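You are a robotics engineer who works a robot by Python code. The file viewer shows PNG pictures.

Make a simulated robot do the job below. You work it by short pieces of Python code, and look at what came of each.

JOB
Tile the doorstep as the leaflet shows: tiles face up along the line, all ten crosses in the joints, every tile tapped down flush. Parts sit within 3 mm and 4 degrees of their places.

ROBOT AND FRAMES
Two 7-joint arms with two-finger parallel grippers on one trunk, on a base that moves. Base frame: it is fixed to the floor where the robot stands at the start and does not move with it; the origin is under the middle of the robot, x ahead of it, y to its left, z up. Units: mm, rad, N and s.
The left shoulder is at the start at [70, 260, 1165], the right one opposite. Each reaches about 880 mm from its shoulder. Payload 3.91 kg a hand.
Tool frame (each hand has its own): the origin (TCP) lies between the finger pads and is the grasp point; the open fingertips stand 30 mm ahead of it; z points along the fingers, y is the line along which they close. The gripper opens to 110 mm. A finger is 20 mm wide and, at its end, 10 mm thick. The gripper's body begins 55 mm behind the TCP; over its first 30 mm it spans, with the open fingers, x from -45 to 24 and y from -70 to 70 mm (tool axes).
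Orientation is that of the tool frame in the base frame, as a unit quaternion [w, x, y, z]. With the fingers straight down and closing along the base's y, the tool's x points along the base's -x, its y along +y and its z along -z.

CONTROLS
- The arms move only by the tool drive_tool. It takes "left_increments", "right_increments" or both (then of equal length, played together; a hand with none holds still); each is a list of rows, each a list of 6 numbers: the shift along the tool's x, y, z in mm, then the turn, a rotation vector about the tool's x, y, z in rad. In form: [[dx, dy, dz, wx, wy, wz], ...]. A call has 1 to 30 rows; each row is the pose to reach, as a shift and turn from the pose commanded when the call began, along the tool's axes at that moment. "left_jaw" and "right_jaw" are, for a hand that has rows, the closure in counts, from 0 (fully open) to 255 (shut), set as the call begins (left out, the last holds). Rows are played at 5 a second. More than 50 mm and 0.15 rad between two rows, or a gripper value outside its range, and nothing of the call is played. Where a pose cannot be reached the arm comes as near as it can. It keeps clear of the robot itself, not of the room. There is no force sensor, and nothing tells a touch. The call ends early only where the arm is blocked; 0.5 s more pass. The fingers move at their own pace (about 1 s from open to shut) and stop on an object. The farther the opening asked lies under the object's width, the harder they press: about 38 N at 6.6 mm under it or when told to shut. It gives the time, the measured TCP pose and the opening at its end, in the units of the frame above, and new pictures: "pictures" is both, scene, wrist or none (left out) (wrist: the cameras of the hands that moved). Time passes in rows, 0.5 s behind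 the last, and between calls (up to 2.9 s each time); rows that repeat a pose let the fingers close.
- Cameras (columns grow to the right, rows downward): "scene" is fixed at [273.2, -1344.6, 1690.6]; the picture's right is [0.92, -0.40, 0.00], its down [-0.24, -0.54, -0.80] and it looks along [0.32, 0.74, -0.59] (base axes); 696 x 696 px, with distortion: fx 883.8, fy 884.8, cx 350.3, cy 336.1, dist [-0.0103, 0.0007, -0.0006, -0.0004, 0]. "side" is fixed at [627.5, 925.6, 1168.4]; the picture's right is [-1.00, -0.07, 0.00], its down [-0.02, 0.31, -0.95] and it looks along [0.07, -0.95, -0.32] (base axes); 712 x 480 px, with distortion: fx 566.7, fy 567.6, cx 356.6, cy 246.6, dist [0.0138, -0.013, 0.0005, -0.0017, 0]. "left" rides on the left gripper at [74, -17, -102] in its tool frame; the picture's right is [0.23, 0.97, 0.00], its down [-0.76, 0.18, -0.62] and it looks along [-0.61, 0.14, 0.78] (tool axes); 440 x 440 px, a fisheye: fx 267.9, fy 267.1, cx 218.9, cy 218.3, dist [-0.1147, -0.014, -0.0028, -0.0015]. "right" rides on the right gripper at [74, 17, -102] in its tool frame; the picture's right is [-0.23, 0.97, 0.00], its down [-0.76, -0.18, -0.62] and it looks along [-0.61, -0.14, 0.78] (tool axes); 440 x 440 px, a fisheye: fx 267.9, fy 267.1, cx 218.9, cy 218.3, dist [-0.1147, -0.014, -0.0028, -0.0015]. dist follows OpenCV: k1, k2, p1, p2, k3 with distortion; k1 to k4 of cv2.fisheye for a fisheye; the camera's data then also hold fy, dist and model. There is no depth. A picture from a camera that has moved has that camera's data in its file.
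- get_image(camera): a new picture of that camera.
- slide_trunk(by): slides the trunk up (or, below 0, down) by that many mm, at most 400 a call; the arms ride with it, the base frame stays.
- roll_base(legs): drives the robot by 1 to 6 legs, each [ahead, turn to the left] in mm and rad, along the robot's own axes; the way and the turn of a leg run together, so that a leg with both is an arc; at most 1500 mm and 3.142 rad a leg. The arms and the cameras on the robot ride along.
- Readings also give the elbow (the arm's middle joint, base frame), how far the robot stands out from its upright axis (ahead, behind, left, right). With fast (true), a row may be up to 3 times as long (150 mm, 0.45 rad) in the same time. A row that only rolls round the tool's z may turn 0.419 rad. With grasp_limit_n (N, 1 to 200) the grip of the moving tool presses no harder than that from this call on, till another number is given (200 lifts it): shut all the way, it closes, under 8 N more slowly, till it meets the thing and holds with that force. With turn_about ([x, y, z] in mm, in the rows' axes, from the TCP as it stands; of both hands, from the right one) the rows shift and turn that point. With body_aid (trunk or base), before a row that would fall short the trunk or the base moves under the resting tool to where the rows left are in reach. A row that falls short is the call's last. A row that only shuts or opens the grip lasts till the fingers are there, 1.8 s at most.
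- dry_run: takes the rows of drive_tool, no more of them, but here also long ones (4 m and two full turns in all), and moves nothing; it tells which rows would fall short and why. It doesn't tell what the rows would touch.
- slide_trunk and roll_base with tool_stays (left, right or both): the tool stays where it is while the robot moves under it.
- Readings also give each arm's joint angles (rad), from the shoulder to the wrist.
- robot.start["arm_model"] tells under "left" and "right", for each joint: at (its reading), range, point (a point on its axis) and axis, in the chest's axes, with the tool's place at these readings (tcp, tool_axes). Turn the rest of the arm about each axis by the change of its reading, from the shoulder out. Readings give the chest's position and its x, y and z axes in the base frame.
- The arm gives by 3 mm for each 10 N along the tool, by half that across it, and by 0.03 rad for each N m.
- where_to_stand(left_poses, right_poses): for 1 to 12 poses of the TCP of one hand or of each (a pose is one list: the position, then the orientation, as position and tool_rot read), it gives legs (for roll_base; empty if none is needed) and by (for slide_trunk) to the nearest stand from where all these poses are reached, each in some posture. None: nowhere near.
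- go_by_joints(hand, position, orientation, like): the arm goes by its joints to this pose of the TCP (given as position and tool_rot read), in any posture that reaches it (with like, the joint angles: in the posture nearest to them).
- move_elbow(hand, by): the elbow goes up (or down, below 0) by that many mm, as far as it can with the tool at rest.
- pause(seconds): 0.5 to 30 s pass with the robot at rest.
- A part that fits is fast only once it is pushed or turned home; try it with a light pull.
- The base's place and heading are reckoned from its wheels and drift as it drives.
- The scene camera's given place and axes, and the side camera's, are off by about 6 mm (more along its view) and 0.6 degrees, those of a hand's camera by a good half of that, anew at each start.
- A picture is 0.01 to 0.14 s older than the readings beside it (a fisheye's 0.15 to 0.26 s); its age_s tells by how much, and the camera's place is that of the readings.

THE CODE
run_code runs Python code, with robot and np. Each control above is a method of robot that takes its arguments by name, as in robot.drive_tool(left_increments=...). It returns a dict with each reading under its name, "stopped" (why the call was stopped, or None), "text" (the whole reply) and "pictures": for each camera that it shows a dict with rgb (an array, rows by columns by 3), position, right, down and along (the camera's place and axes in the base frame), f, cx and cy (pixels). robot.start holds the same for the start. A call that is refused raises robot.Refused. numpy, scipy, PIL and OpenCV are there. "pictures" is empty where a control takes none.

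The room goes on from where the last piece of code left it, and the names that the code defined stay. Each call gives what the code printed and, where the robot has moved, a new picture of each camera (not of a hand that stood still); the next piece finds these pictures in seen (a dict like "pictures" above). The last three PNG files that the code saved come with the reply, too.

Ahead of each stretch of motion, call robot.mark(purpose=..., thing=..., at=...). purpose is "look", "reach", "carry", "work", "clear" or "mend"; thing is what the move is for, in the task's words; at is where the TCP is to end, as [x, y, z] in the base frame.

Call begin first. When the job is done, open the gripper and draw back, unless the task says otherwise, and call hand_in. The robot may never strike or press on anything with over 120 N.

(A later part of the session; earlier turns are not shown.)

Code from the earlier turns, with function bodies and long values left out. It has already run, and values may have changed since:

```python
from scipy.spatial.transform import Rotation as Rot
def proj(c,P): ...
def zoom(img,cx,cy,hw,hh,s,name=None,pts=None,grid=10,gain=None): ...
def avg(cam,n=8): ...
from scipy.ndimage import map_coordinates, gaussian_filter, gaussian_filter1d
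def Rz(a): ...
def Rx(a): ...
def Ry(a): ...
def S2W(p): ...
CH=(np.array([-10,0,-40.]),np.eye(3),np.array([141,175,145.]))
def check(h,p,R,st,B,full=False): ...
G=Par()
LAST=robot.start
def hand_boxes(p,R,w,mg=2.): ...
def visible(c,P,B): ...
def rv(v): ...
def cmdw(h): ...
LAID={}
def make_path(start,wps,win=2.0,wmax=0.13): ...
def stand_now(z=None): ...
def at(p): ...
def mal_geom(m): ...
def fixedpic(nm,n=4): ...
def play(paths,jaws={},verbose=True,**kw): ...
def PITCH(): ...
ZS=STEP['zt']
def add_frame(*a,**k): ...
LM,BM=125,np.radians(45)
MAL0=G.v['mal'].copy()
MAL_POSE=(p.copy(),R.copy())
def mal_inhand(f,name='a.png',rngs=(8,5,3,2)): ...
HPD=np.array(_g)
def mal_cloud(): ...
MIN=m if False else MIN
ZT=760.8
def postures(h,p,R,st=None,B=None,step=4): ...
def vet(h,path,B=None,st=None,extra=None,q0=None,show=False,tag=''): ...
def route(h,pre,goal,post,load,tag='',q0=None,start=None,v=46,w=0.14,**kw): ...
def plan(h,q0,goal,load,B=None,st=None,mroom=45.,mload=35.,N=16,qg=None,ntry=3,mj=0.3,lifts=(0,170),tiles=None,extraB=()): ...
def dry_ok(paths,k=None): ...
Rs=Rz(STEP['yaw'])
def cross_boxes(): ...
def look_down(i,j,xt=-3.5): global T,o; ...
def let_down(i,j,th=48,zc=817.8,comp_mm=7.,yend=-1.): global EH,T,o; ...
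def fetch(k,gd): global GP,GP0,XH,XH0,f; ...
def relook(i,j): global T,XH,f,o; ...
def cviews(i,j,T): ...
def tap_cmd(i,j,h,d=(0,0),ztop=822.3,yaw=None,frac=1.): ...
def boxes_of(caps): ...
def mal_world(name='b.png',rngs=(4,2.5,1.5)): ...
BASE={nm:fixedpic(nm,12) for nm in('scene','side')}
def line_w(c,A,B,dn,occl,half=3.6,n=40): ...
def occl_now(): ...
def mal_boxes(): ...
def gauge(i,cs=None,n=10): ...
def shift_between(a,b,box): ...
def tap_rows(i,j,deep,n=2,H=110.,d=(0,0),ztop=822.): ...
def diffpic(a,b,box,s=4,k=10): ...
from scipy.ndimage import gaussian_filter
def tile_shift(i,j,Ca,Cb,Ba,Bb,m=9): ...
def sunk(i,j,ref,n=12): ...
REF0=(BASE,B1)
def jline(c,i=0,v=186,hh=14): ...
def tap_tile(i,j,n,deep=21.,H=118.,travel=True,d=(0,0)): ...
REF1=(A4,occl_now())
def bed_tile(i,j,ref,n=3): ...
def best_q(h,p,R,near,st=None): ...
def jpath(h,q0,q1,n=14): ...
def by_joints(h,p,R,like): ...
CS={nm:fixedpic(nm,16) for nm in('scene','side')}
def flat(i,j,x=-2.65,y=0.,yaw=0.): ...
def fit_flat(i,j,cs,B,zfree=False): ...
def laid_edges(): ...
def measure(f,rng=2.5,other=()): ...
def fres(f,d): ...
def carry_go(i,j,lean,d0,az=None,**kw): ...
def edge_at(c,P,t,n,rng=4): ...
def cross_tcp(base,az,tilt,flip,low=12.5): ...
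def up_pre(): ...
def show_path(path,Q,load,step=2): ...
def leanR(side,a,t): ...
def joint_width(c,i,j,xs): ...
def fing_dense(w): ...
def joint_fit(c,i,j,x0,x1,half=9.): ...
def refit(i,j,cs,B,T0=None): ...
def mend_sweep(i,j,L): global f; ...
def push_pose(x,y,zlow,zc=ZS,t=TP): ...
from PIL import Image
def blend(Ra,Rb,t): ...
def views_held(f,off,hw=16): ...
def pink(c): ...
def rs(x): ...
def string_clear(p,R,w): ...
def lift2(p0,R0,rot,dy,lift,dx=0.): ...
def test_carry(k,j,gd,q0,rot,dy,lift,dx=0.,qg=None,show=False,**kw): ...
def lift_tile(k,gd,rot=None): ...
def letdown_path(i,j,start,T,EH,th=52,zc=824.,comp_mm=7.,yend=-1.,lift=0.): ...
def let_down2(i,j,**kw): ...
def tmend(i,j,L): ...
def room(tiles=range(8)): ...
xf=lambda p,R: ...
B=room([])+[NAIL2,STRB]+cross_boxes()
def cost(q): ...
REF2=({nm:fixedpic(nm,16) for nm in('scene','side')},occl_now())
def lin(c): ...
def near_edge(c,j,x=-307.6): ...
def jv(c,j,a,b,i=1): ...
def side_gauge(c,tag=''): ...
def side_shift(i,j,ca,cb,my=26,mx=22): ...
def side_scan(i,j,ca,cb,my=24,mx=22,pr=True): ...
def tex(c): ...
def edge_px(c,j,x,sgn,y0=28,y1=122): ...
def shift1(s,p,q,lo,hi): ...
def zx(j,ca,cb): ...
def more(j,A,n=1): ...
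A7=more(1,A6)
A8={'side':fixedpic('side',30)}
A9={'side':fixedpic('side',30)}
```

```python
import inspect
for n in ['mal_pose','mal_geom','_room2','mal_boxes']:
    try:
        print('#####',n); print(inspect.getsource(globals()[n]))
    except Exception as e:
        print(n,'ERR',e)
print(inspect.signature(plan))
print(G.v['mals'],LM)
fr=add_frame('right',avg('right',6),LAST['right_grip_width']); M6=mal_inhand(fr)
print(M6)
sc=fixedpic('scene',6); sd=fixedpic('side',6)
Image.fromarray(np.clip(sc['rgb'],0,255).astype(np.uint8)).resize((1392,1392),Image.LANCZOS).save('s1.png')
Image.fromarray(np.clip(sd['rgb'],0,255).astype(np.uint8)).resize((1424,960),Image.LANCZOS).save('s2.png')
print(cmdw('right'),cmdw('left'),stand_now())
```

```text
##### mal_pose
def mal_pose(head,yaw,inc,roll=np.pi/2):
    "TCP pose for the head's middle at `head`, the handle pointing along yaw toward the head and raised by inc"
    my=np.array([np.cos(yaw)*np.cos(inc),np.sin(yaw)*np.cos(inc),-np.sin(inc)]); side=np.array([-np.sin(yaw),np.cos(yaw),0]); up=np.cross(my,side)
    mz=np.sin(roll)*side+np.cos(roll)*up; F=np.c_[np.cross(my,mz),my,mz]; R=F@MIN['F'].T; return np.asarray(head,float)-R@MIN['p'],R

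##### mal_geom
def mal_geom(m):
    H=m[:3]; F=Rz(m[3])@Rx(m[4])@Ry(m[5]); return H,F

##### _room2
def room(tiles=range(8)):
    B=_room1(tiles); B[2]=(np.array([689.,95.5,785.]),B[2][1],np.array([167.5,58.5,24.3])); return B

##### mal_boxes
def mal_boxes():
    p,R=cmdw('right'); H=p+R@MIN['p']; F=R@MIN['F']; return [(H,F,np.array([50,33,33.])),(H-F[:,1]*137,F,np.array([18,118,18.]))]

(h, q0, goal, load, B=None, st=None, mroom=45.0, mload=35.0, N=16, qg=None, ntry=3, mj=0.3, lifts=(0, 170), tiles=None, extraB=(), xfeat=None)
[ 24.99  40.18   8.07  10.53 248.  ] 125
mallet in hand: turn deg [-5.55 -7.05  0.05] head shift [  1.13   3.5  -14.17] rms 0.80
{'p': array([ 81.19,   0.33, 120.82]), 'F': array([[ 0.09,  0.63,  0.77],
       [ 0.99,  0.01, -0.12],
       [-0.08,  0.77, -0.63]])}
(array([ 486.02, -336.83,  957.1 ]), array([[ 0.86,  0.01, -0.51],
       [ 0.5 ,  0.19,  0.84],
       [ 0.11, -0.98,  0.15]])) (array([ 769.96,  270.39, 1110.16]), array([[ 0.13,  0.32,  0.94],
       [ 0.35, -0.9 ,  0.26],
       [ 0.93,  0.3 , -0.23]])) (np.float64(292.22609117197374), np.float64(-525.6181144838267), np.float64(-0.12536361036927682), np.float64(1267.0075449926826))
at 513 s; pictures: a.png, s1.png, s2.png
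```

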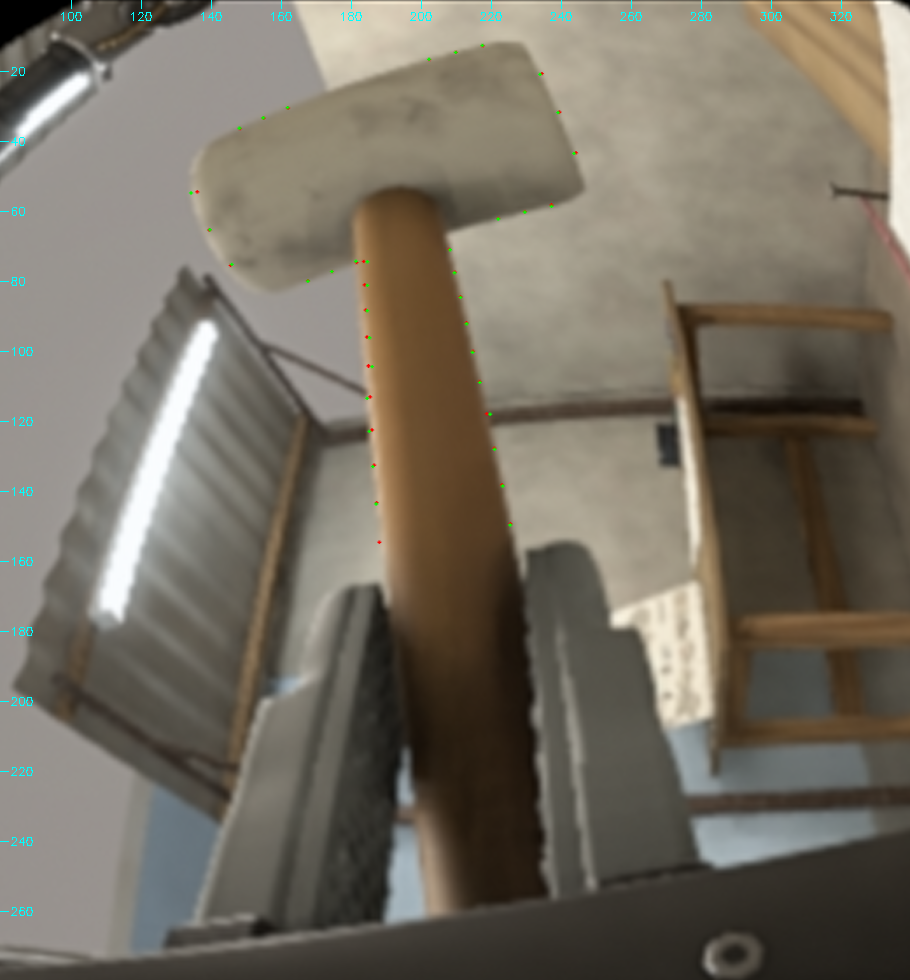

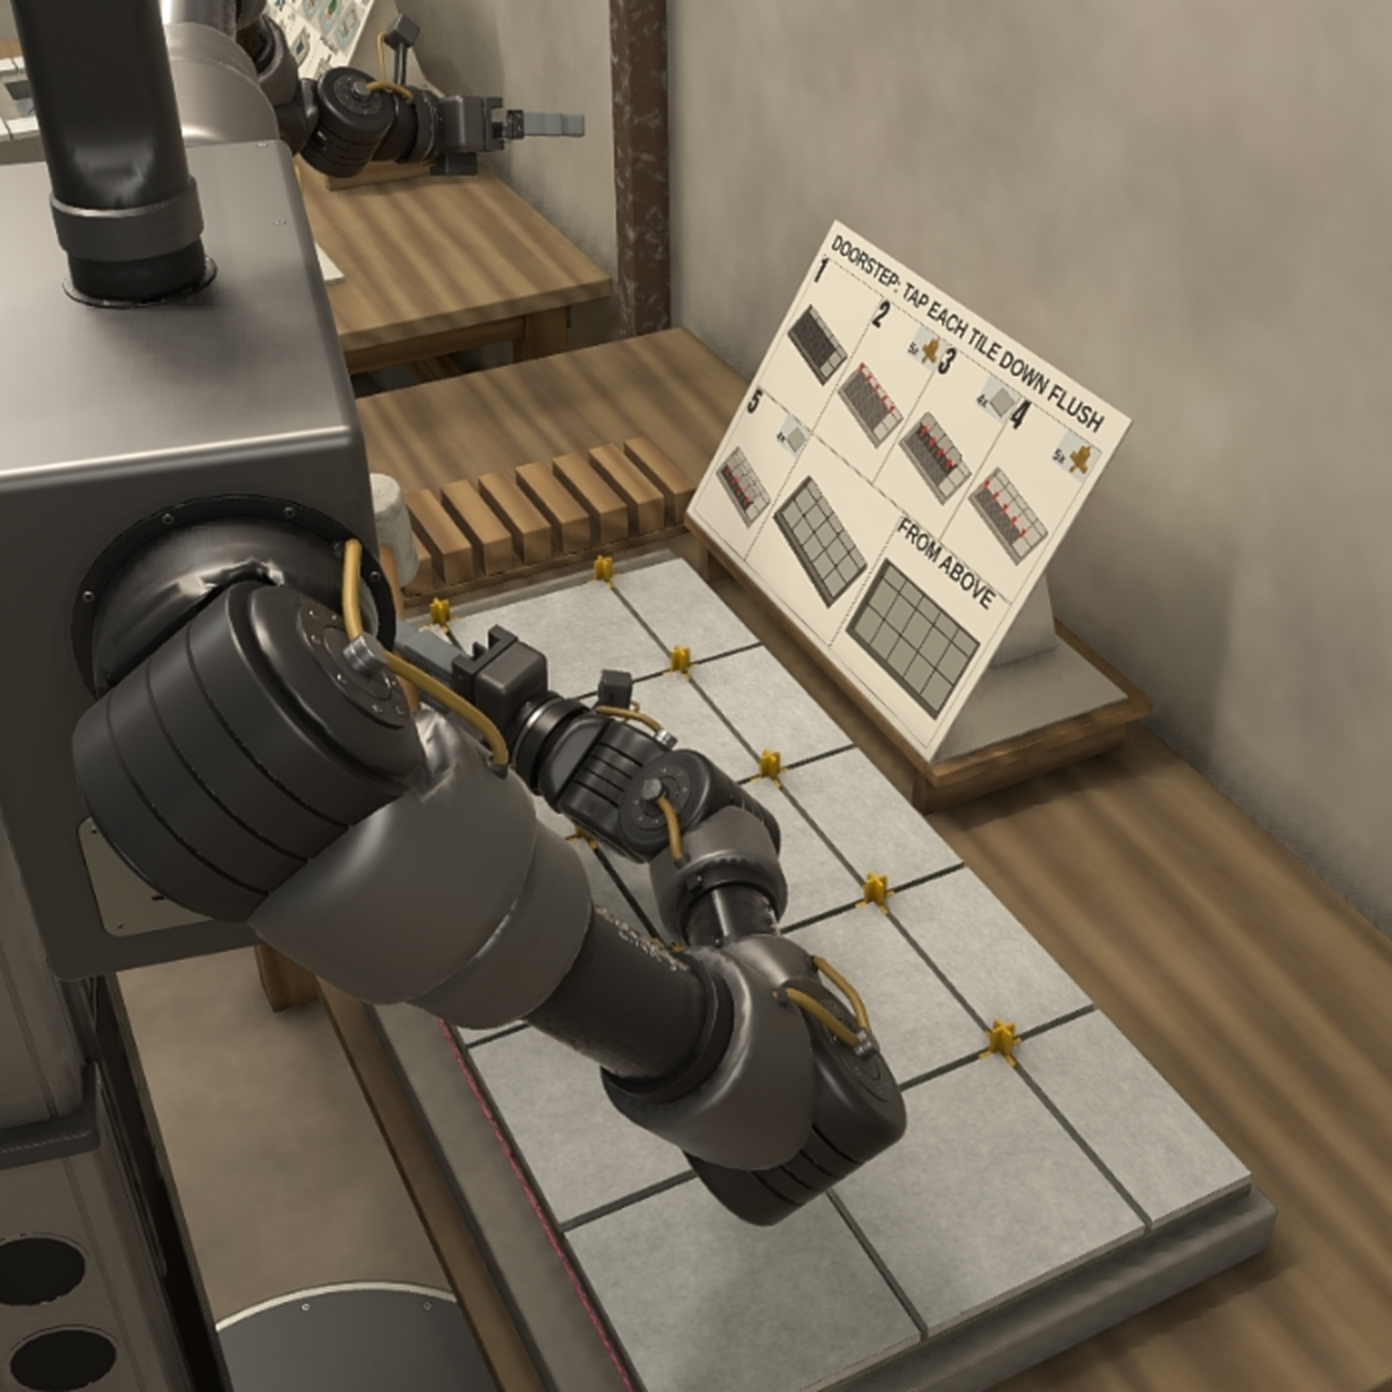

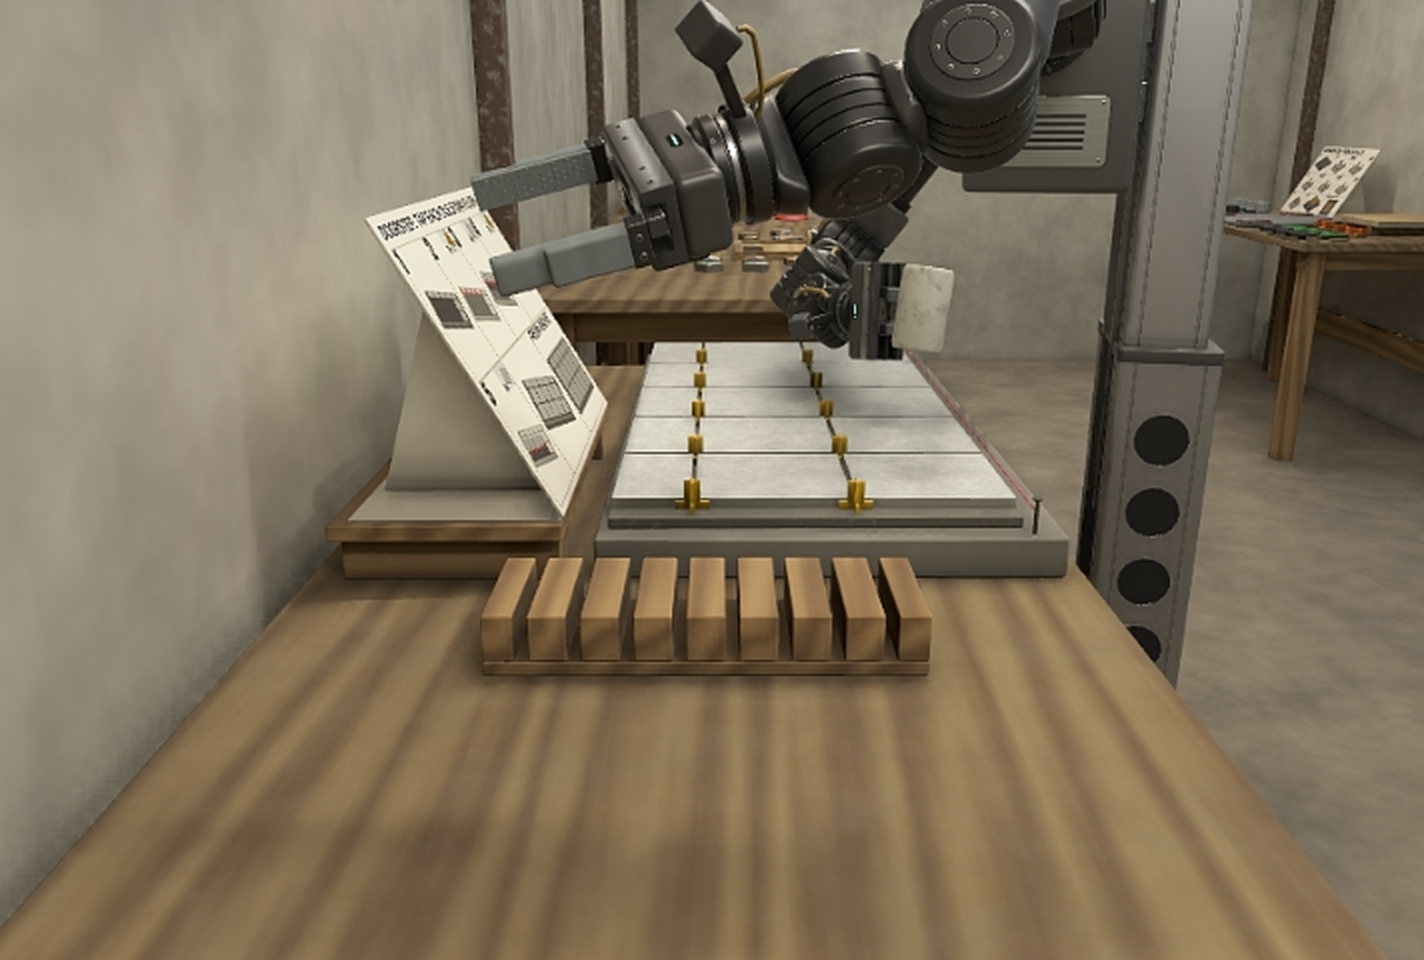

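```python
MINold=MIN; MIN=M6
H0,F0=mal_geom(MAL0); H0=H0.copy(); H0[2]=ZT+25.0; inc=np.arcsin((25-10.5)/248); F0=Rz(MAL0[3])@Rx(inc)
Rput=F0@MIN['F'].T; pput=H0-Rput@MIN['p']; print(pput,Rput, MAL_POSE[0])
for w in (22,40,50):
    Bx=hand_boxes(pput,Rput,w,0.)
    print(w,[round(min((b[0]+b[1]@(np.array(s)*b[2]))[2] for s in [(a,b_,c) for a in(-1,1) for b_ in(-1,1) for c in (-1,1)])-ZT,1) for b in Bx])
print('B',len(B)); 
for b in B: print(np.round(b[0],1),np.round(b[2],1))
for z in (1267,1220,1180,1140,1100):
    st=stand_now(z); print(z,check('right',pput,Rput,st,B,True))
print(HPD.shape)
```

```text
[ 917.58 -678.86  790.6 ] [[ 0.05  0.99 -0.13]
 [ 0.59  0.08  0.8 ]
 [ 0.81 -0.12 -0.58]] [ 915.98 -673.41  791.92]
22 [np.float64(9.9), np.float64(5.7), np.float64(20.3), np.float64(43.5), np.float64(1.8), np.float64(15.5), np.float64(38.5)]
40 [np.float64(9.9), np.float64(6.7), np.float64(21.4), np.float64(44.6), np.float64(0.7), np.float64(14.4), np.float64(37.4)]
50 [np.float64(9.9), np.float64(7.3), np.float64(22.0), np.float64(45.2), np.float64(0.1), np.float64(13.8), np.float64(36.8)]
B 21
[ 720.  -400.   380.4] [352.  850.  380.4]
[ 626.9 -466.1  790.3] [193.  399.   30.3]
[689.   95.5 785. ] [167.5  58.5  24.3]
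[ 918.5 -222.8  953. ] [  5. 213. 152.]
[ 945. -221.  792.] [115. 222.  31.]
[ 960. -220.  890.] [ 60. 130.  70.]
[1190.    0. 1000.] [ 100. 2000. 1000.]
[ 613.9 -466.   780. ] [216.5 417.   20. ]
[399.6 -69.2 816.5] [ 5.   5.  17.5]
[ 454.4 -874.8  817. ] [ 5. 40. 17.]
[ 427.2 -475.7  811. ] [  2. 410.  11.]
[ 758.9 -703.7  825.5] [ 8.   8.  13.5]
[ 748.3 -548.9  825.5] [ 8.   8.  13.5]
[ 737.8 -394.   825.5] [ 8.   8.  13.5]
[ 727.3 -239.1  825.5] [ 8.   8.  13.5]
[716.7 -84.2 825.5] [ 8.   8.  13.5]
[ 604.  -714.3  825.5] [ 8.   8.  13.5]
[ 593.5 -559.4  825.5] [ 8.   8.  13.5]
[ 582.9 -404.5  825.5] [ 8.   8.  13.5]
[ 572.4 -249.7  825.5] [ 8.   8.  13.5]
[561.9 -94.8 825.5] [ 8.   8.  13.5]
1267 (-1, None)
1220 (-1, None)
1180 (np.float64(0.06576193831145323), array([ 1.13, -0.18,  0.84,  0.23,  0.66, -1.64,  0.66]), np.float64(57.66585844973359), np.float64(76.50239724454632), np.float64(9.864290746717984))
1140 (np.float64(0.16945837744196598), array([ 1.16, -0.21,  0.71,  0.3 ,  0.95, -1.77,  0.45]), np.float64(55.444021872185914), np.float64(76.50239724454632), np.float64(25.418756616294896))
1100 (np.float64(0.2591414512704705), array([ 1.51,  0.25, -2.27,  0.9 , -0.  ,  1.07, -1.81]), np.float64(99.99670952051201), np.float64(76.33055801009962), np.float64(38.871217690570575))
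(168, 3)
at 513 s; pictures: none, as the robot has not moved
```

```python
print(CH)
# set-down: head on the table, handle end 3 mm up, head axis 1.5 deg off level to keep the lower finger off the table
def put_pose(dz=0.,rollfix=0.03,dinc=0.012):
    F=Rz(MAL0[3])@Rx(inc-dinc)@Ry(rollfix); R=F@MIN['F'].T; H=H0+[0,0,dz+40*abs(np.sin(rollfix))]; return H-R@MIN['p'],R
for rf in(-0.03,0,0.03):
    p,R=put_pose(0,rf); Bx=hand_boxes(p,R,44,0.)
    print(rf,p.round(1),R[2].round(3),[round(float(min((b[0]+b[1]@(np.array(s)*b[2]))[2] for s in [(a,b_,c) for a in(-1,1) for b_ in(-1,1) for c in (-1,1)])-ZT),1) for b in Bx])
postures('right',*put_pose(0,0),st=stand_now(1105),B=B,step=3)
```

```text
(array([-10.,   0., -40.]), array([[1., 0., 0.],
       [0., 1., 0.],
       [0., 0., 1.]]), array([141., 175., 145.]))
-0.03 [ 917.2 -678.8  793.6] [ 0.8  -0.09 -0.59] [15.7, 9.0, 24.0, 47.8, 4.1, 18.4, 42.0]
0 [ 917.6 -678.8  792.3] [ 0.8  -0.12 -0.59] [12.3, 8.5, 23.5, 47.1, 2.0, 16.0, 39.4]
0.03 [ 918.  -678.8  793.5] [ 0.8  -0.15 -0.59] [11.3, 10.4, 25.3, 48.7, 2.3, 16.0, 39.1]
[ 1.22 -0.22  0.6   0.27  1.17 -1.87  0.3 ] elbow [ 694. -774. 1003.] mg 0.14 chest 57 room 79
[ 1.52  0.2  -2.53  0.83  0.51  1.05 -1.41] elbow [ 691. -897. 1060.] mg 0.04 chest 96 room 62
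[ 1.52  0.23 -2.43  0.88  0.29  1.06 -1.59] elbow [ 690. -904. 1064.] mg 0.14 chest 98 room 69
[ 1.52  0.24 -2.32  0.9   0.07  1.07 -1.75] elbow [ 688. -908. 1065.] mg 0.25 chest 99 room 77
[ 1.5   0.25 -2.21  0.89 -0.15  1.07 -1.92] elbow [ 687. -909. 1062.] mg 0.36 chest 100 room 79
[ 1.48  0.25 -2.1   0.86 -0.36  1.06 -2.09] elbow [ 688. -907. 1057.] mg 0.47 chest 99 room 79
[ 1.46  0.24 -1.99  0.81 -0.58  1.05 -2.26] elbow [ 689. -900. 1050.] mg 0.58 chest 96 room 79
[ 1.43  0.2  -1.89  0.71 -0.8   1.05 -2.45] elbow [ 691. -886. 1044.] mg 0.55 chest 92 room 79
[ 1.41  0.14 -1.82  0.55 -1.02  1.06 -2.66] elbow [ 696. -860. 1038.] mg 0.34 chest 85 room 79
at 513 s; pictures: none, as the robot has not moved
```

```python
PUT=put_pose(0,-0.03); DZ=162
hov=(PUT[0]+[0,0,DZ+35],PUT[1])
p0,R0=cmdw('right'); print(np.degrees(Rot.from_matrix(R0.T@hov[1]).magnitude()),np.linalg.norm(hov[0]-p0))
path=make_path((p0,R0),[(*hov,44,0.13)]); Q,o=vet('right',path,B=B,extra=mal_cloud(),show=True,tag='straight ')
path2,Q2=route('right',[],hov,[],mal_cloud(),tag='route ',B=B)
print(np.array([p for p,R in path2]).round())
```

```text
85.12685430803936 551.3377600320102
straight right 15 rows: joint margin 0.44@0, chest 31@0, arm-room 54@0, hand-room 56@0, load-room 53@12, miss 0.0 mm 0.000 rad end q [ 1.53  0.3  -1.97  0.94 -0.56  0.99 -2.2 ] max dq 0.11
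[[  0.66   0.04  -1.54   1.63  -0.5    0.49  -1.11   0.44  31.04  54.38  55.65 107.82  -0.    -0.  ]
 [  0.73   0.08  -1.54   1.65  -0.52   0.5   -1.13   0.48  41.65  59.91  62.03 108.58  -0.    -0.  ]
 [  0.82   0.13  -1.53   1.66  -0.55   0.53  -1.18   0.53  55.05  81.95  68.22 102.61  -0.    -0.  ]
 [  0.91   0.17  -1.53   1.65  -0.57   0.56  -1.24   0.58  67.06  98.91  87.27 101.46  -0.    -0.  ]
 [  1.     0.22  -1.54   1.63  -0.6    0.6   -1.31   0.62  77.47 111.42  94.13  96.09  -0.    -0.  ]
 [  1.08   0.26  -1.56   1.6   -0.62   0.64  -1.39   0.66  86.23 132.05  95.01 102.92  -0.    -0.  ]
 [  1.16   0.29  -1.59   1.56  -0.64   0.68  -1.48   0.69  93.33 138.82  91.94 115.03  -0.    -0.  ]
 [  1.23   0.31  -1.63   1.51  -0.65   0.72  -1.58   0.72  98.82 152.4  102.45 105.84  -0.    -0.  ]
 [  1.3    0.33  -1.67   1.44  -0.66   0.76  -1.69   0.73 102.8  170.76 127.75 107.88  -0.    -0.  ]
 [  1.36   0.34  -1.72   1.37  -0.66   0.8   -1.8    0.74 105.38 191.16 137.69 106.89  -0.    -0.  ]
 [  1.42   0.34  -1.78   1.28  -0.65   0.84  -1.91   0.75 106.66 202.46 146.16  78.18  -0.    -0.  ]
 [  1.47   0.34  -1.84   1.19  -0.63   0.89  -2.01   0.73 106.76 181.54 157.38  56.03  -0.    -0.  ]
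 [  1.5    0.32  -1.9    1.07  -0.6    0.94  -2.11   0.66 105.73 161.44 167.42  52.61  -0.    -0.  ]
 [  1.52   0.31  -1.95   0.98  -0.57   0.98  -2.18   0.61 104.24 146.99 149.29  65.44  -0.    -0.  ]
 [  1.53   0.3   -1.97   0.94  -0.56   0.99  -2.2    0.6  103.56 142.04 143.11  71.85  -0.    -0.  ]]
route cost 0.20 right 15 rows: joint margin 0.43@0, chest 30@0, arm-room 49@1, hand-room 45@2, load-room 40@11, miss 0.0 mm 0.000 rad end q [ 1.54  0.3  -2.02  0.96 -0.47  1.   -2.14] max dq 0.09
[[ 496. -342.  955.]
 [ 523. -358.  950.]
 [ 560. -380.  944.]
 [ 597. -402.  941.]
 [ 634. -426.  940.]
 [ 670. -451.  939.]
 [ 705. -476.  941.]
 [ 738. -501.  943.]
 [ 770. -528.  947.]
 [ 802. -556.  953.]
 [ 833. -586.  960.]
 [ 863. -616.  969.]
 [ 891. -647.  979.]
 [ 911. -671.  988.]
 [ 917. -679.  991.]]
at 513 s; pictures: none, as the robot has not moved
```

```python
a=Rot.from_matrix(R0.T@hov[1]).as_rotvec()
path=make_path((p0,R0),[(np.array([715.,-565,985]),R0@rv(a*0.56),44,0.13),(*hov,44,0.13)],win=3.0); Q,o=vet('right',path,B=B,extra=mal_cloud(),tag='bowed ')
assert o[:,4].min()>60 and o[:,0].min()>0.3
dry_ok({'right':path})
robot.mark(purpose='carry',thing='mallet',at=at(PUT[0]))
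r=play({'right':path})
```

```text
bowed right 16 rows: joint margin 0.43@0, chest 30@0, arm-room 54@0, hand-room 56@0, load-room 61@12, miss 0.0 mm 0.000 rad end q [ 1.52  0.3  -1.95  0.94 -0.59  0.99 -2.23] max dq 0.13
dry: every row is in reach
right t 517.2 err [-1.45 -3.69 -0.25] mrad [-5.6   6.99  1.97] w 21.7 q [1.524, 0.305, -1.965, 0.944, -0.576, 0.997, -2.217] chest z 1267.1
at 517 s; pictures: scene, right, side
```

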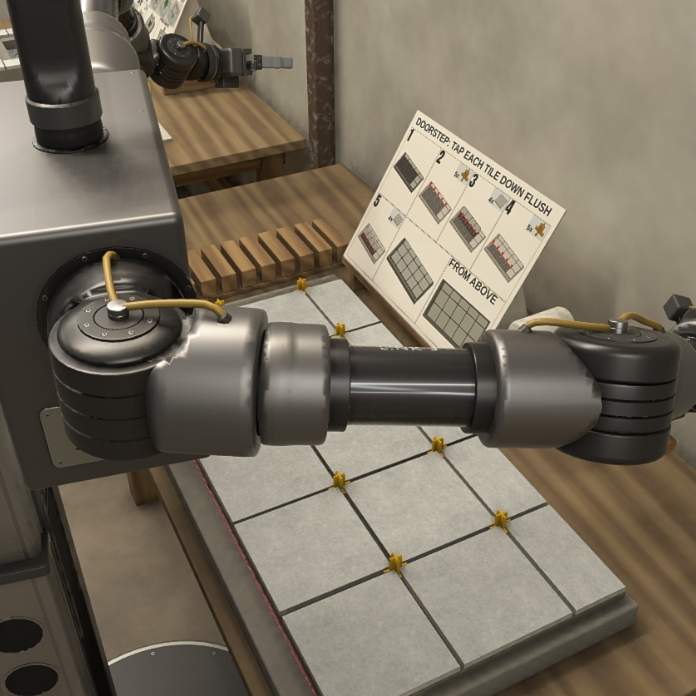

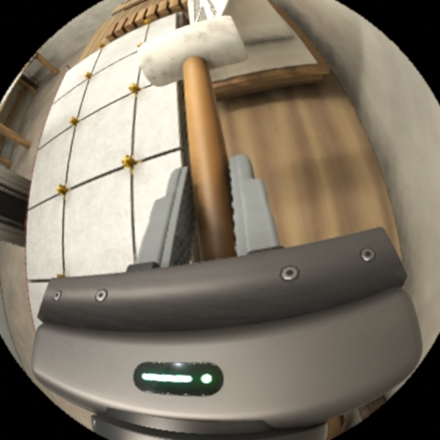

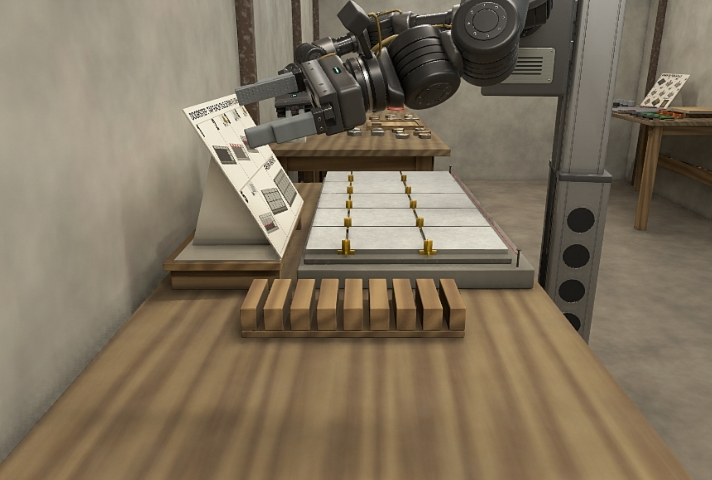

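```python
A={nm:fixedpic(nm,30) for nm in('scene','side')}
for j in (0,1):
    try: tile_shift(1,j,REF2[0],A,REF2[1],occl_now())
    except Exception as e: print(j,e)
try: tile_shift(0,0,REF2[0],A,REF2[1],occl_now())
except Exception as e: print(e)
side_gauge(A['side'],'now'); side_gauge(REF2[0]['side'],'before taps')
try: gauge(1,A)
except Exception as e: print(e)
Image.fromarray(np.clip(A['scene']['rgb'][420:696,180:650],0,255).astype(np.uint8)).resize((1410,828),Image.LANCZOS).save('s1.png')
Image.fromarray(np.clip(A['side']['rgb'][160:290,295:535],0,255).astype(np.uint8)).resize((1440,780),Image.LANCZOS).save('s2.png')
Image.fromarray(np.clip(REF2[0]['side']['rgb'][160:290,295:535],0,255).astype(np.uint8)).resize((1440,780),Image.LANCZOS).save('s3.png')
```

```text
(1, 0) shift px [0.01 1.01] n 4880 -> sunk 1.89, x -0.04 (y=0); pure sinking would be [0.02 0.53] per mm; x [ 0.72 -0.28] y [-0.33 -0.55]
(1, 1) shift px [0.07 0.79] n 487 -> sunk 1.50, x -0.01 (y=0); pure sinking would be [0.05 0.52] per mm; x [ 0.7  -0.25] y [-0.28 -0.5 ]
(0, 0) shift px [-0.01  0.  ] n 2763 -> sunk -0.00, x -0.01 (y=0); pure sinking would be [-0.03  0.53] per mm; x [ 0.66 -0.26] y [-0.39 -0.52]
now near edges [[-0.4, -0.1], [-0.0, 0.0], [-0.3, 0.1], [-0.5, 0.1], [0.2, 0.2]]
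now joints near row (height,width) [[[-5.51, 0.1], [-1.81, 0.15]], [[-0.15, 0.37], [-0.19, 0.31]], [[-0.53, 0.71], [-0.47, 0.8]], [[-0.09, 0.6], [0.03, 0.71]], [[0.47, 0.0], [0.48, 0.0]]]
before taps near edges [[-0.3, -0.1], [2.1, 2.6], [1.2, 1.8], [1.9, 2.7], [2.0, 2.1]]
before taps joints near row (height,width) [[[-3.51, 0.17], [0.66, 0.15]], [[2.08, 0.64], [2.36, 0.48]], [[0.96, 0.58], [1.38, 0.48]], [[2.2, 0.59], [2.2, 0.72]], [[2.3, 0.0], [2.32, 0.0]]]
joint right of (1, 0) scene 4.42 4.49 (fixed 3.38) at +0.07 +0.07 | side 0.03 0.10 (fixed 0.30) at +1.83 +1.04 | far joint 4.31 4.08
joint right of (1, 1) scene 2.59 2.65 (fixed nan) at +0.31 +0.30 | side 0.30 0.29 (fixed 0.35) at +0.23 +0.24 | far joint nan nan
joint right of (1, 2) scene nan nan (fixed nan) at +nan +nan | side 0.71 0.77 (fixed 0.61) at +0.39 +0.33 | far joint nan nan
joint right of (1, 3) scene nan nan (fixed nan) at +nan +nan | side 0.59 0.69 (fixed 0.59) at +0.26 +0.21 | far joint nan nan
at 517 s; pictures: s1.png, s2.png, s3.png
```

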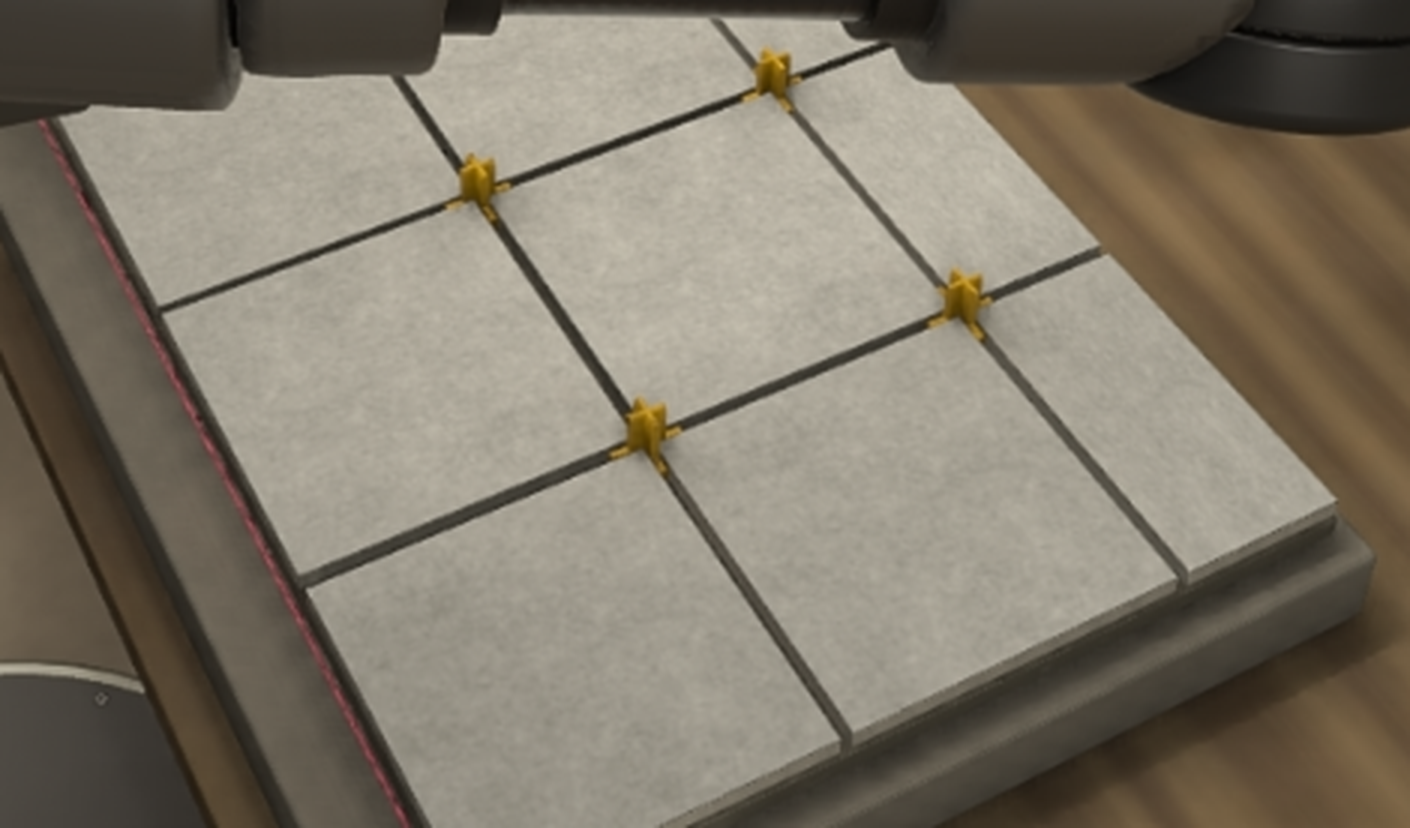

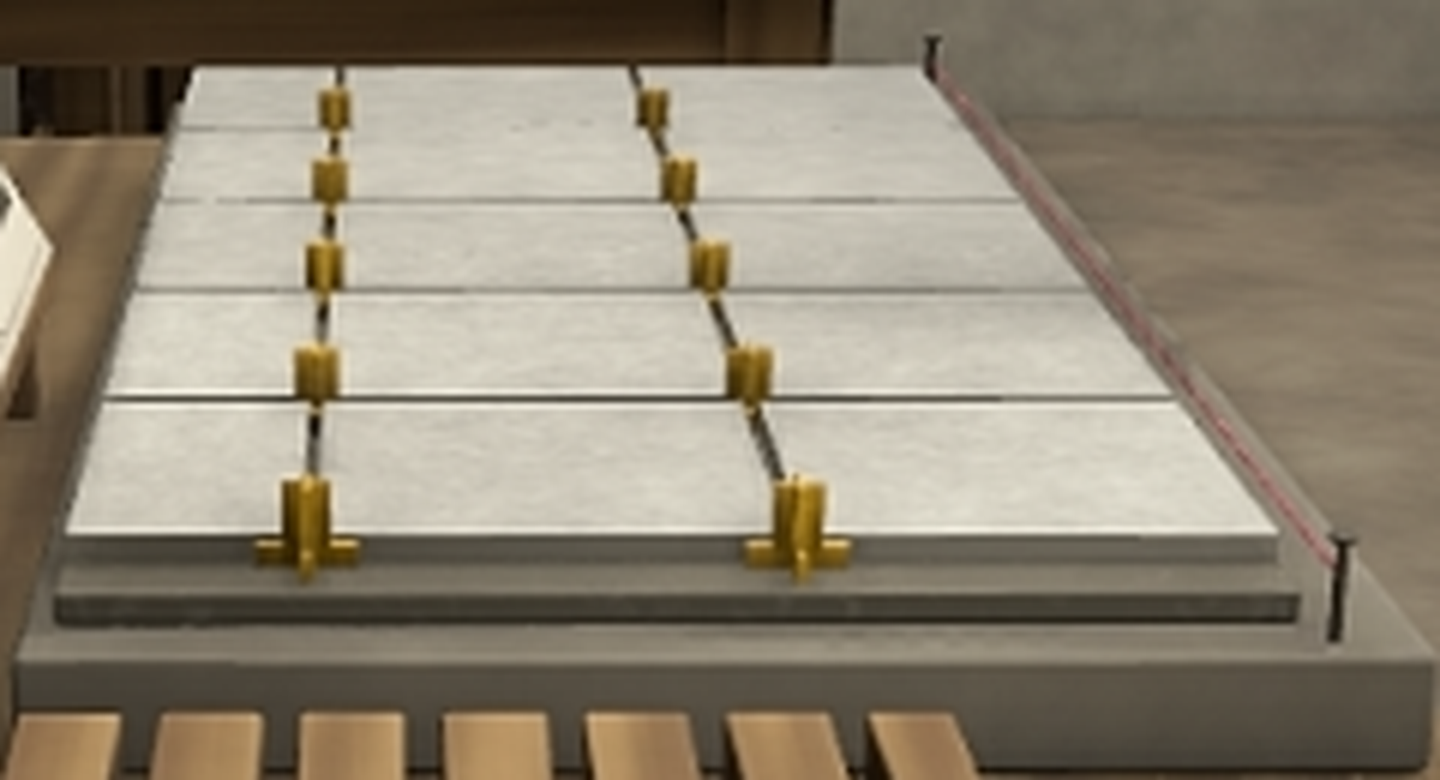

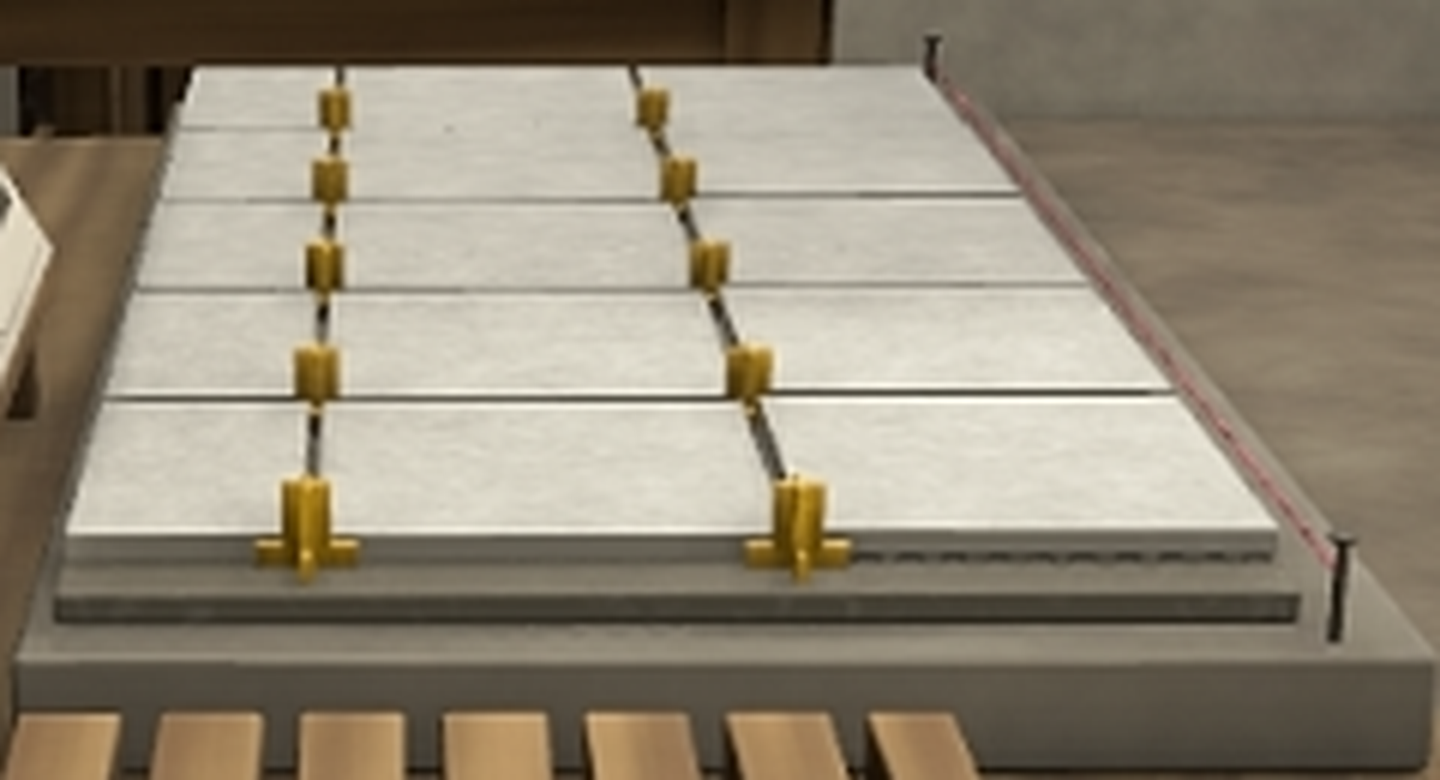

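```python
def haspic(v,d=0):
    if isinstance(v,dict):
        if 'scene' in v and isinstance(v['scene'],dict) and 'rgb' in v['scene']: return True
    if d<1 and isinstance(v,(list,tuple)) and len(v)>0: return haspic(v[0],d+1)
    return False
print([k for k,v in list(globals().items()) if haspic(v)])
```

```text
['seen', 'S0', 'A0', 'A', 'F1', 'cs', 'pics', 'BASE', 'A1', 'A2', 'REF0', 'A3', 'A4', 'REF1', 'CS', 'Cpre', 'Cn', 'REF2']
at 517 s; pictures: none, as the robot has not moved
```

```python
cb=cross_boxes()
print('middle row REF0->REF1')
for j in range(4):
    try: tile_shift(0,j,REF0[0],REF1[0],REF0[1],REF1[1])
    except Exception as e: print(j,e)
print('middle row REF0->REF2')
for j in range(4):
    try: tile_shift(0,j,REF0[0],REF2[0],REF0[1],REF2[1])
    except Exception as e: print(j,e)
print('middle (0,0) REF0->now'); tile_shift(0,0,REF0[0],A,REF0[1],occl_now())
# halves of (1,0): tilt?
def part_shift(i,j,Ca,Cb,Ba,Bb,xr,yr):
    T=LAID[i,j]; P=np.array([[a,b,4] for a in np.linspace(*xr,40) for b in np.linspace(*yr,40)])@Rs.T+T[0]; c=Ca['scene']; ok=visible(c,P,Ba)&visible(c,P,Bb)
    uv=proj(c,P[ok]); hp=lambda C:(lambda g:gaussian_filter(g,.7)-gaussian_filter(g,2.2))(np.log(np.asarray(C['scene']['rgb'],float).mean(2)+1)); a=hp(Ca); b=hp(Cb); S=lambda im,p:map_coordinates(im,[p[:,1],p[:,0]],order=3); s=np.zeros(2)
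    for _ in range(15):
        r=S(b,uv+s/2)-S(a,uv-s/2); J=np.stack([(S(b,uv+s/2+e)-S(b,uv+s/2-e)+S(a,uv-s/2+e)-S(a,uv-s/2-e))/1. for e in(np.array([.25,0]),np.array([0,.25]))],1); w=1/(1+(r/(2*np.median(np.abs(r))+1e-6))**2); s=s-np.linalg.solve((J*w[:,None]).T@J,(J*w[:,None]).T@r)
    p=P[ok].mean(0); D=np.stack([(proj(c,p+e)-proj(c,p))[0] for e in(np.array([0,0,-1.]),Rs[:,0])],1); return np.linalg.solve(D,s).round(2)
for xr in((-58,0),(0,58)):
    print([part_shift(1,0,REF2[0],A,REF2[1],occl_now(),xr,yr) for yr in((-58,0),(0,58))])
```

```text
middle row REF0->REF1
(0, 0) shift px [-0.08  0.6 ] n 1056 -> sunk 1.10, x -0.10 (y=0); pure sinking would be [-0.02  0.52] per mm; x [ 0.66 -0.26] y [-0.36 -0.5 ]
(0, 1) shift px [-0. -0.] n 3908 -> sunk -0.00, x -0.00 (y=0); pure sinking would be [0.   0.51] per mm; x [ 0.61 -0.21] y [-0.31 -0.42]
(0, 2) shift px [ 0. -0.] n 4893 -> sunk 0.00, x 0.01 (y=0); pure sinking would be [0.02 0.5 ] per mm; x [ 0.57 -0.18] y [-0.27 -0.35]
(0, 3) shift px [-0. -0.] n 4893 -> sunk -0.00, x -0.00 (y=0); pure sinking would be [0.03 0.48] per mm; x [ 0.54 -0.15] y [-0.23 -0.3 ]
middle row REF0->REF2
(0, 0) shift px [-0.11  0.62] n 1181 -> sunk 1.12, x -0.13 (y=0); pure sinking would be [-0.02  0.52] per mm; x [ 0.66 -0.25] y [-0.37 -0.5 ]
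(0, 1) shift px [0.25 0.57] n 3859 -> sunk 1.28, x 0.41 (y=0); pure sinking would be [-0.    0.51] per mm; x [ 0.61 -0.21] y [-0.31 -0.42]
(0, 2) shift px [0.24 0.91] n 4815 -> sunk 1.98, x 0.37 (y=0); pure sinking would be [0.02 0.5 ] per mm; x [ 0.57 -0.18] y [-0.27 -0.35]
(0, 3) shift px [0.49 0.24] n 4800 -> sunk 0.77, x 0.86 (y=0); pure sinking would be [0.03 0.48] per mm; x [ 0.54 -0.15] y [-0.23 -0.3 ]
middle (0,0) REF0->now
(0, 0) shift px [-0.12  0.64] n 722 -> sunk 1.15, x -0.15 (y=0); pure sinking would be [-0.02  0.52] per mm; x [ 0.67 -0.26] y [-0.37 -0.51]
[array([ 1.9 , -0.04]), array([ 1.88, -0.02])]
[array([ 1.91, -0.05]), array([ 1.88, -0.05])]
at 517 s; pictures: none, as the robot has not moved
```

```python
def getC(v): return v[0] if isinstance(v,(list,tuple)) else v
names=['BASE','A1','A2','REF0','A3','A4','REF1','CS','Cpre','Cn','REF2']
ims=[]
for n in names:
    c=getC(globals()[n])['scene']; im=Image.fromarray(np.clip(c['rgb'],0,255).astype(np.uint8)).resize((348,348)); 
    from PIL import ImageDraw
    ImageDraw.Draw(im).text((250,5),n,fill=(255,0,0)); ims.append(np.array(im))
ims.append(np.zeros_like(ims[0]))
Image.fromarray(np.vstack([np.hstack(ims[k:k+4]) for k in(0,4,8)])).save('s1.png')
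```

```text
at 517 s; pictures: s1.png
```

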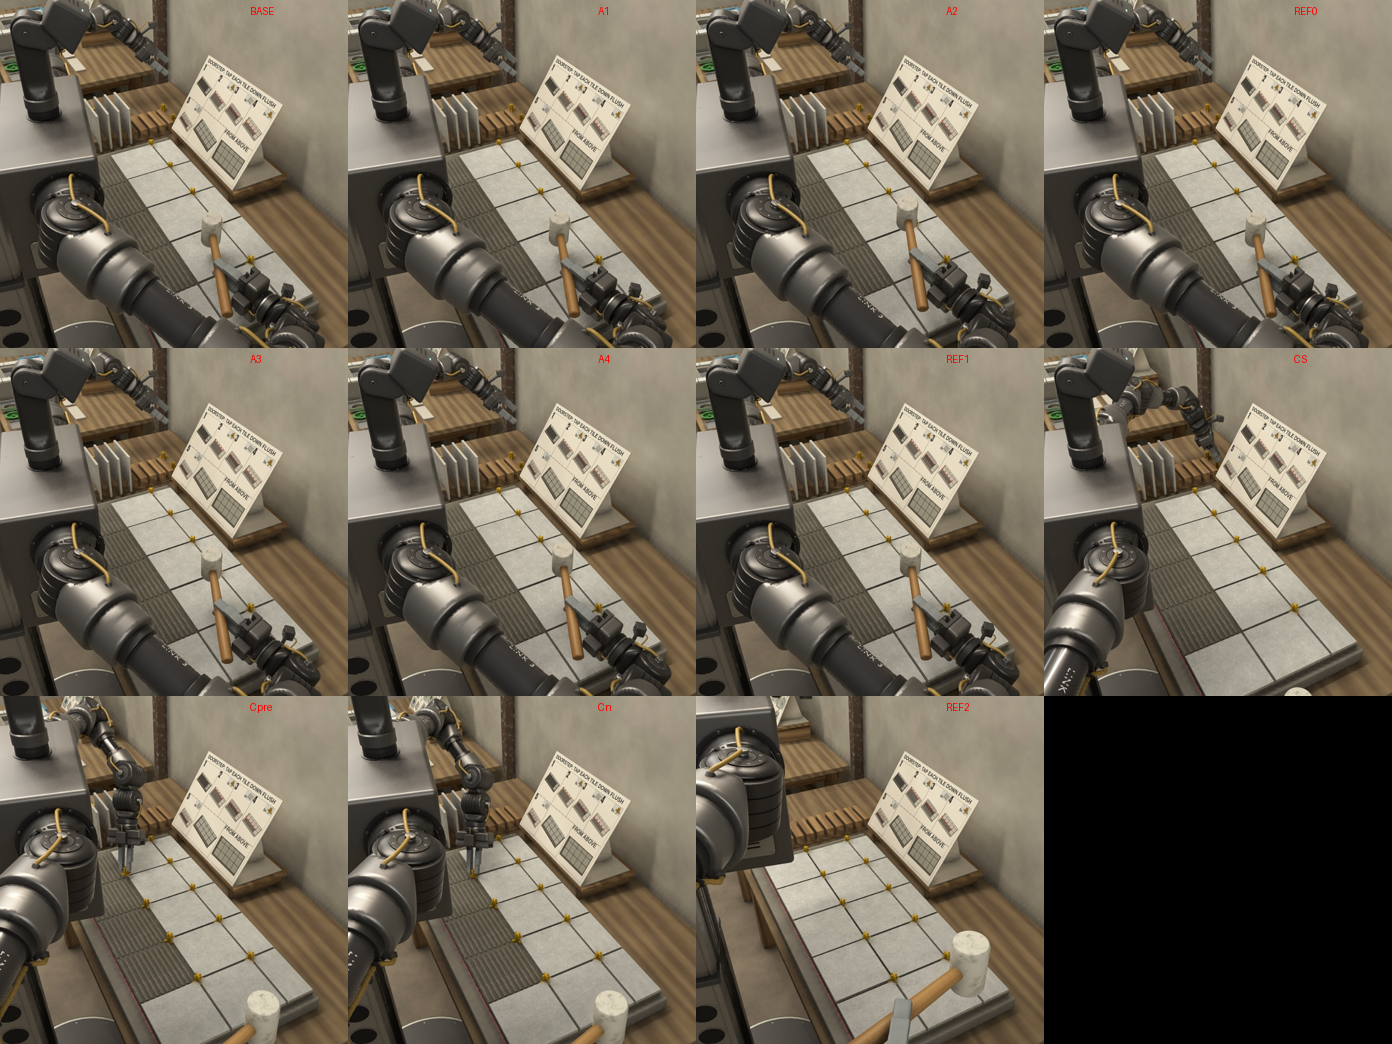

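```python
occ=list(REF0[1])+list(REF1[1])
for n in ['A1','A2','REF0','A3','A4','REF1','CS','REF2','A']:
    print(n,end=' '); 
    try: tile_shift(0,0,getC(BASE),getC(globals()[n]),occ,occ)
    except Exception as e: print(e)
for j in (1,2,3):
    print('BASE->CS',end=' '); tile_shift(0,j,getC(BASE),CS,occ,occ)
for j in (0,1,2,3):
    print('CS->REF2',end=' '); tile_shift(0,j,CS,REF2[0],REF2[1],REF2[1])
```

```text
A1 (0, 0) shift px [0. 0.] n 1056 -> sunk 0.01, x 0.01 (y=0); pure sinking would be [-0.02  0.52] per mm; x [ 0.66 -0.26] y [-0.36 -0.5 ]
A2 (0, 0) shift px [-0.03  0.39] n 1056 -> sunk 0.74, x -0.03 (y=0); pure sinking would be [-0.02  0.52] per mm; x [ 0.66 -0.26] y [-0.36 -0.5 ]
REF0 (0, 0) shift px [0. 0.] n 1056 -> sunk 0.00, x 0.00 (y=0); pure sinking would be [-0.02  0.52] per mm; x [ 0.66 -0.26] y [-0.36 -0.5 ]
A3 (0, 0) shift px [-0.07  0.63] n 1056 -> sunk 1.16, x -0.08 (y=0); pure sinking would be [-0.02  0.52] per mm; x [ 0.66 -0.26] y [-0.36 -0.5 ]
A4 (0, 0) shift px [-0.08  0.6 ] n 1056 -> sunk 1.10, x -0.10 (y=0); pure sinking would be [-0.02  0.52] per mm; x [ 0.66 -0.26] y [-0.36 -0.5 ]
REF1 (0, 0) shift px [-0.08  0.6 ] n 1056 -> sunk 1.10, x -0.10 (y=0); pure sinking would be [-0.02  0.52] per mm; x [ 0.66 -0.26] y [-0.36 -0.5 ]
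CS (0, 0) shift px [-0.09  0.61] n 1056 -> sunk 1.11, x -0.10 (y=0); pure sinking would be [-0.02  0.52] per mm; x [ 0.66 -0.26] y [-0.36 -0.5 ]
REF2 (0, 0) shift px [-0.1   0.61] n 1056 -> sunk 1.10, x -0.13 (y=0); pure sinking would be [-0.02  0.52] per mm; x [ 0.66 -0.26] y [-0.36 -0.5 ]
A (0, 0) shift px [-0.1   0.63] n 1056 -> sunk 1.14, x -0.12 (y=0); pure sinking would be [-0.02  0.52] per mm; x [ 0.66 -0.26] y [-0.36 -0.5 ]
BASE->CS (0, 1) shift px [-0.01  0.69] n 3908 -> sunk 1.35, x -0.01 (y=0); pure sinking would be [0.   0.51] per mm; x [ 0.61 -0.21] y [-0.31 -0.42]
BASE->CS (0, 2) shift px [0.04 1.08] n 4893 -> sunk 2.18, x 0.01 (y=0); pure sinking would be [0.02 0.5 ] per mm; x [ 0.57 -0.18] y [-0.27 -0.35]
BASE->CS (0, 3) shift px [0.   0.71] n 4893 -> sunk 1.46, x -0.08 (y=0); pure sinking would be [0.03 0.48] per mm; x [ 0.54 -0.15] y [-0.23 -0.3 ]
CS->REF2 (0, 0) shift px [-0.01  0.02] n 4709 -> sunk 0.03, x -0.02 (y=0); pure sinking would be [-0.03  0.52] per mm; x [ 0.65 -0.25] y [-0.38 -0.5 ]
CS->REF2 (0, 1) shift px [ 0.25 -0.12] n 4832 -> sunk -0.07, x 0.41 (y=0); pure sinking would be [-0.    0.51] per mm; x [ 0.61 -0.21] y [-0.32 -0.42]
CS->REF2 (0, 2) shift px [ 0.19 -0.16] n 4815 -> sunk -0.20, x 0.34 (y=0); pure sinking would be [0.02 0.5 ] per mm; x [ 0.57 -0.18] y [-0.27 -0.35]
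CS->REF2 (0, 3) shift px [ 0.43 -0.39] n 4800 -> sunk -0.54, x 0.82 (y=0); pure sinking would be [0.03 0.48] per mm; x [ 0.54 -0.15] y [-0.23 -0.3 ]
at 517 s; pictures: none, as the robot has not moved
```

```python
def edge_off(c,ya,yb,x=-307.6,n=60,half=3.0):
    "place (px, outward +) of the front top edge between ya and yb, and its px per mm of x and z"
    g=lin(c); ys=np.linspace(ya,yb,n); P=np.array([S2W([x,y,ZS]) for y in ys]); uv=proj(c,P); t=uv[-1]-uv[0]; t/=np.linalg.norm(t); nn=np.array([t[1],-t[0]]); nn*=np.sign(((proj(c,P-Rs[:,0])-uv)@nn).mean())
    s=np.arange(-half-1,half,.05); xy=uv[:,None]+s[None,:,None]*nn; p=map_coordinates(g,[xy[...,1],xy[...,0]],order=3).mean(0)
    hi=p[:20].mean(); lo=p[40:].min(); m=np.argmax(p<(hi+lo)/2); e=s[m-1]+.05*(p[m-1]-(hi+lo)/2)/(p[m-1]-p[m])
    return e,((proj(c,P+Rs[:,0])-uv)@nn).mean(),((proj(c,P+[0,0,1])-uv)@nn).mean()
def edge_xz(C,ya,yb):
    o=np.array([edge_off(C[nm],ya,yb) for nm in('scene','side')]); return np.linalg.solve(o[:,1:],o[:,0]),o
Pn=PITCH()
for tag,C in(('before',REF2[0]),('now',A)):
    print(tag)
    for j in(-1,0,1,2,3):
        if tag=='now' and j>1: continue
        print('  tile',j,[edge_xz(C,Pn*j+a,Pn*j+b)[0].round(2).tolist() for a,b in((10,77),(77,145),(10,145))])
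print(edge_xz(A,10,145)[1])
```

```text
before
  tile -1 [[0.06, -0.24], [-0.0, -0.1], [0.02, -0.22]]
  tile 0 [[-0.09, 2.01], [-0.16, 2.2], [-0.12, 2.08]]
  tile 1 [[0.3, 1.65], [0.17, 1.98], [0.23, 1.82]]
  tile 2 [[0.33, 2.28], [-0.01, 2.59], [0.16, 2.42]]
  tile 3 [[0.2, 2.26], [0.08, 2.4], [0.15, 2.34]]
now
  tile -1 [[0.1, -0.26], [0.03, -0.19], [0.07, -0.26]]
  tile 0 [[-0.04, -0.12], [-0.06, -0.0], [-0.05, -0.06]]
  tile 1 [[0.33, 0.1], [0.16, 0.4], [0.26, 0.25]]
[[ 0.05 -0.81 -0.2 ]
 [ 0.   -0.28  0.23]]
at 517 s; pictures: none, as the robot has not moved
```

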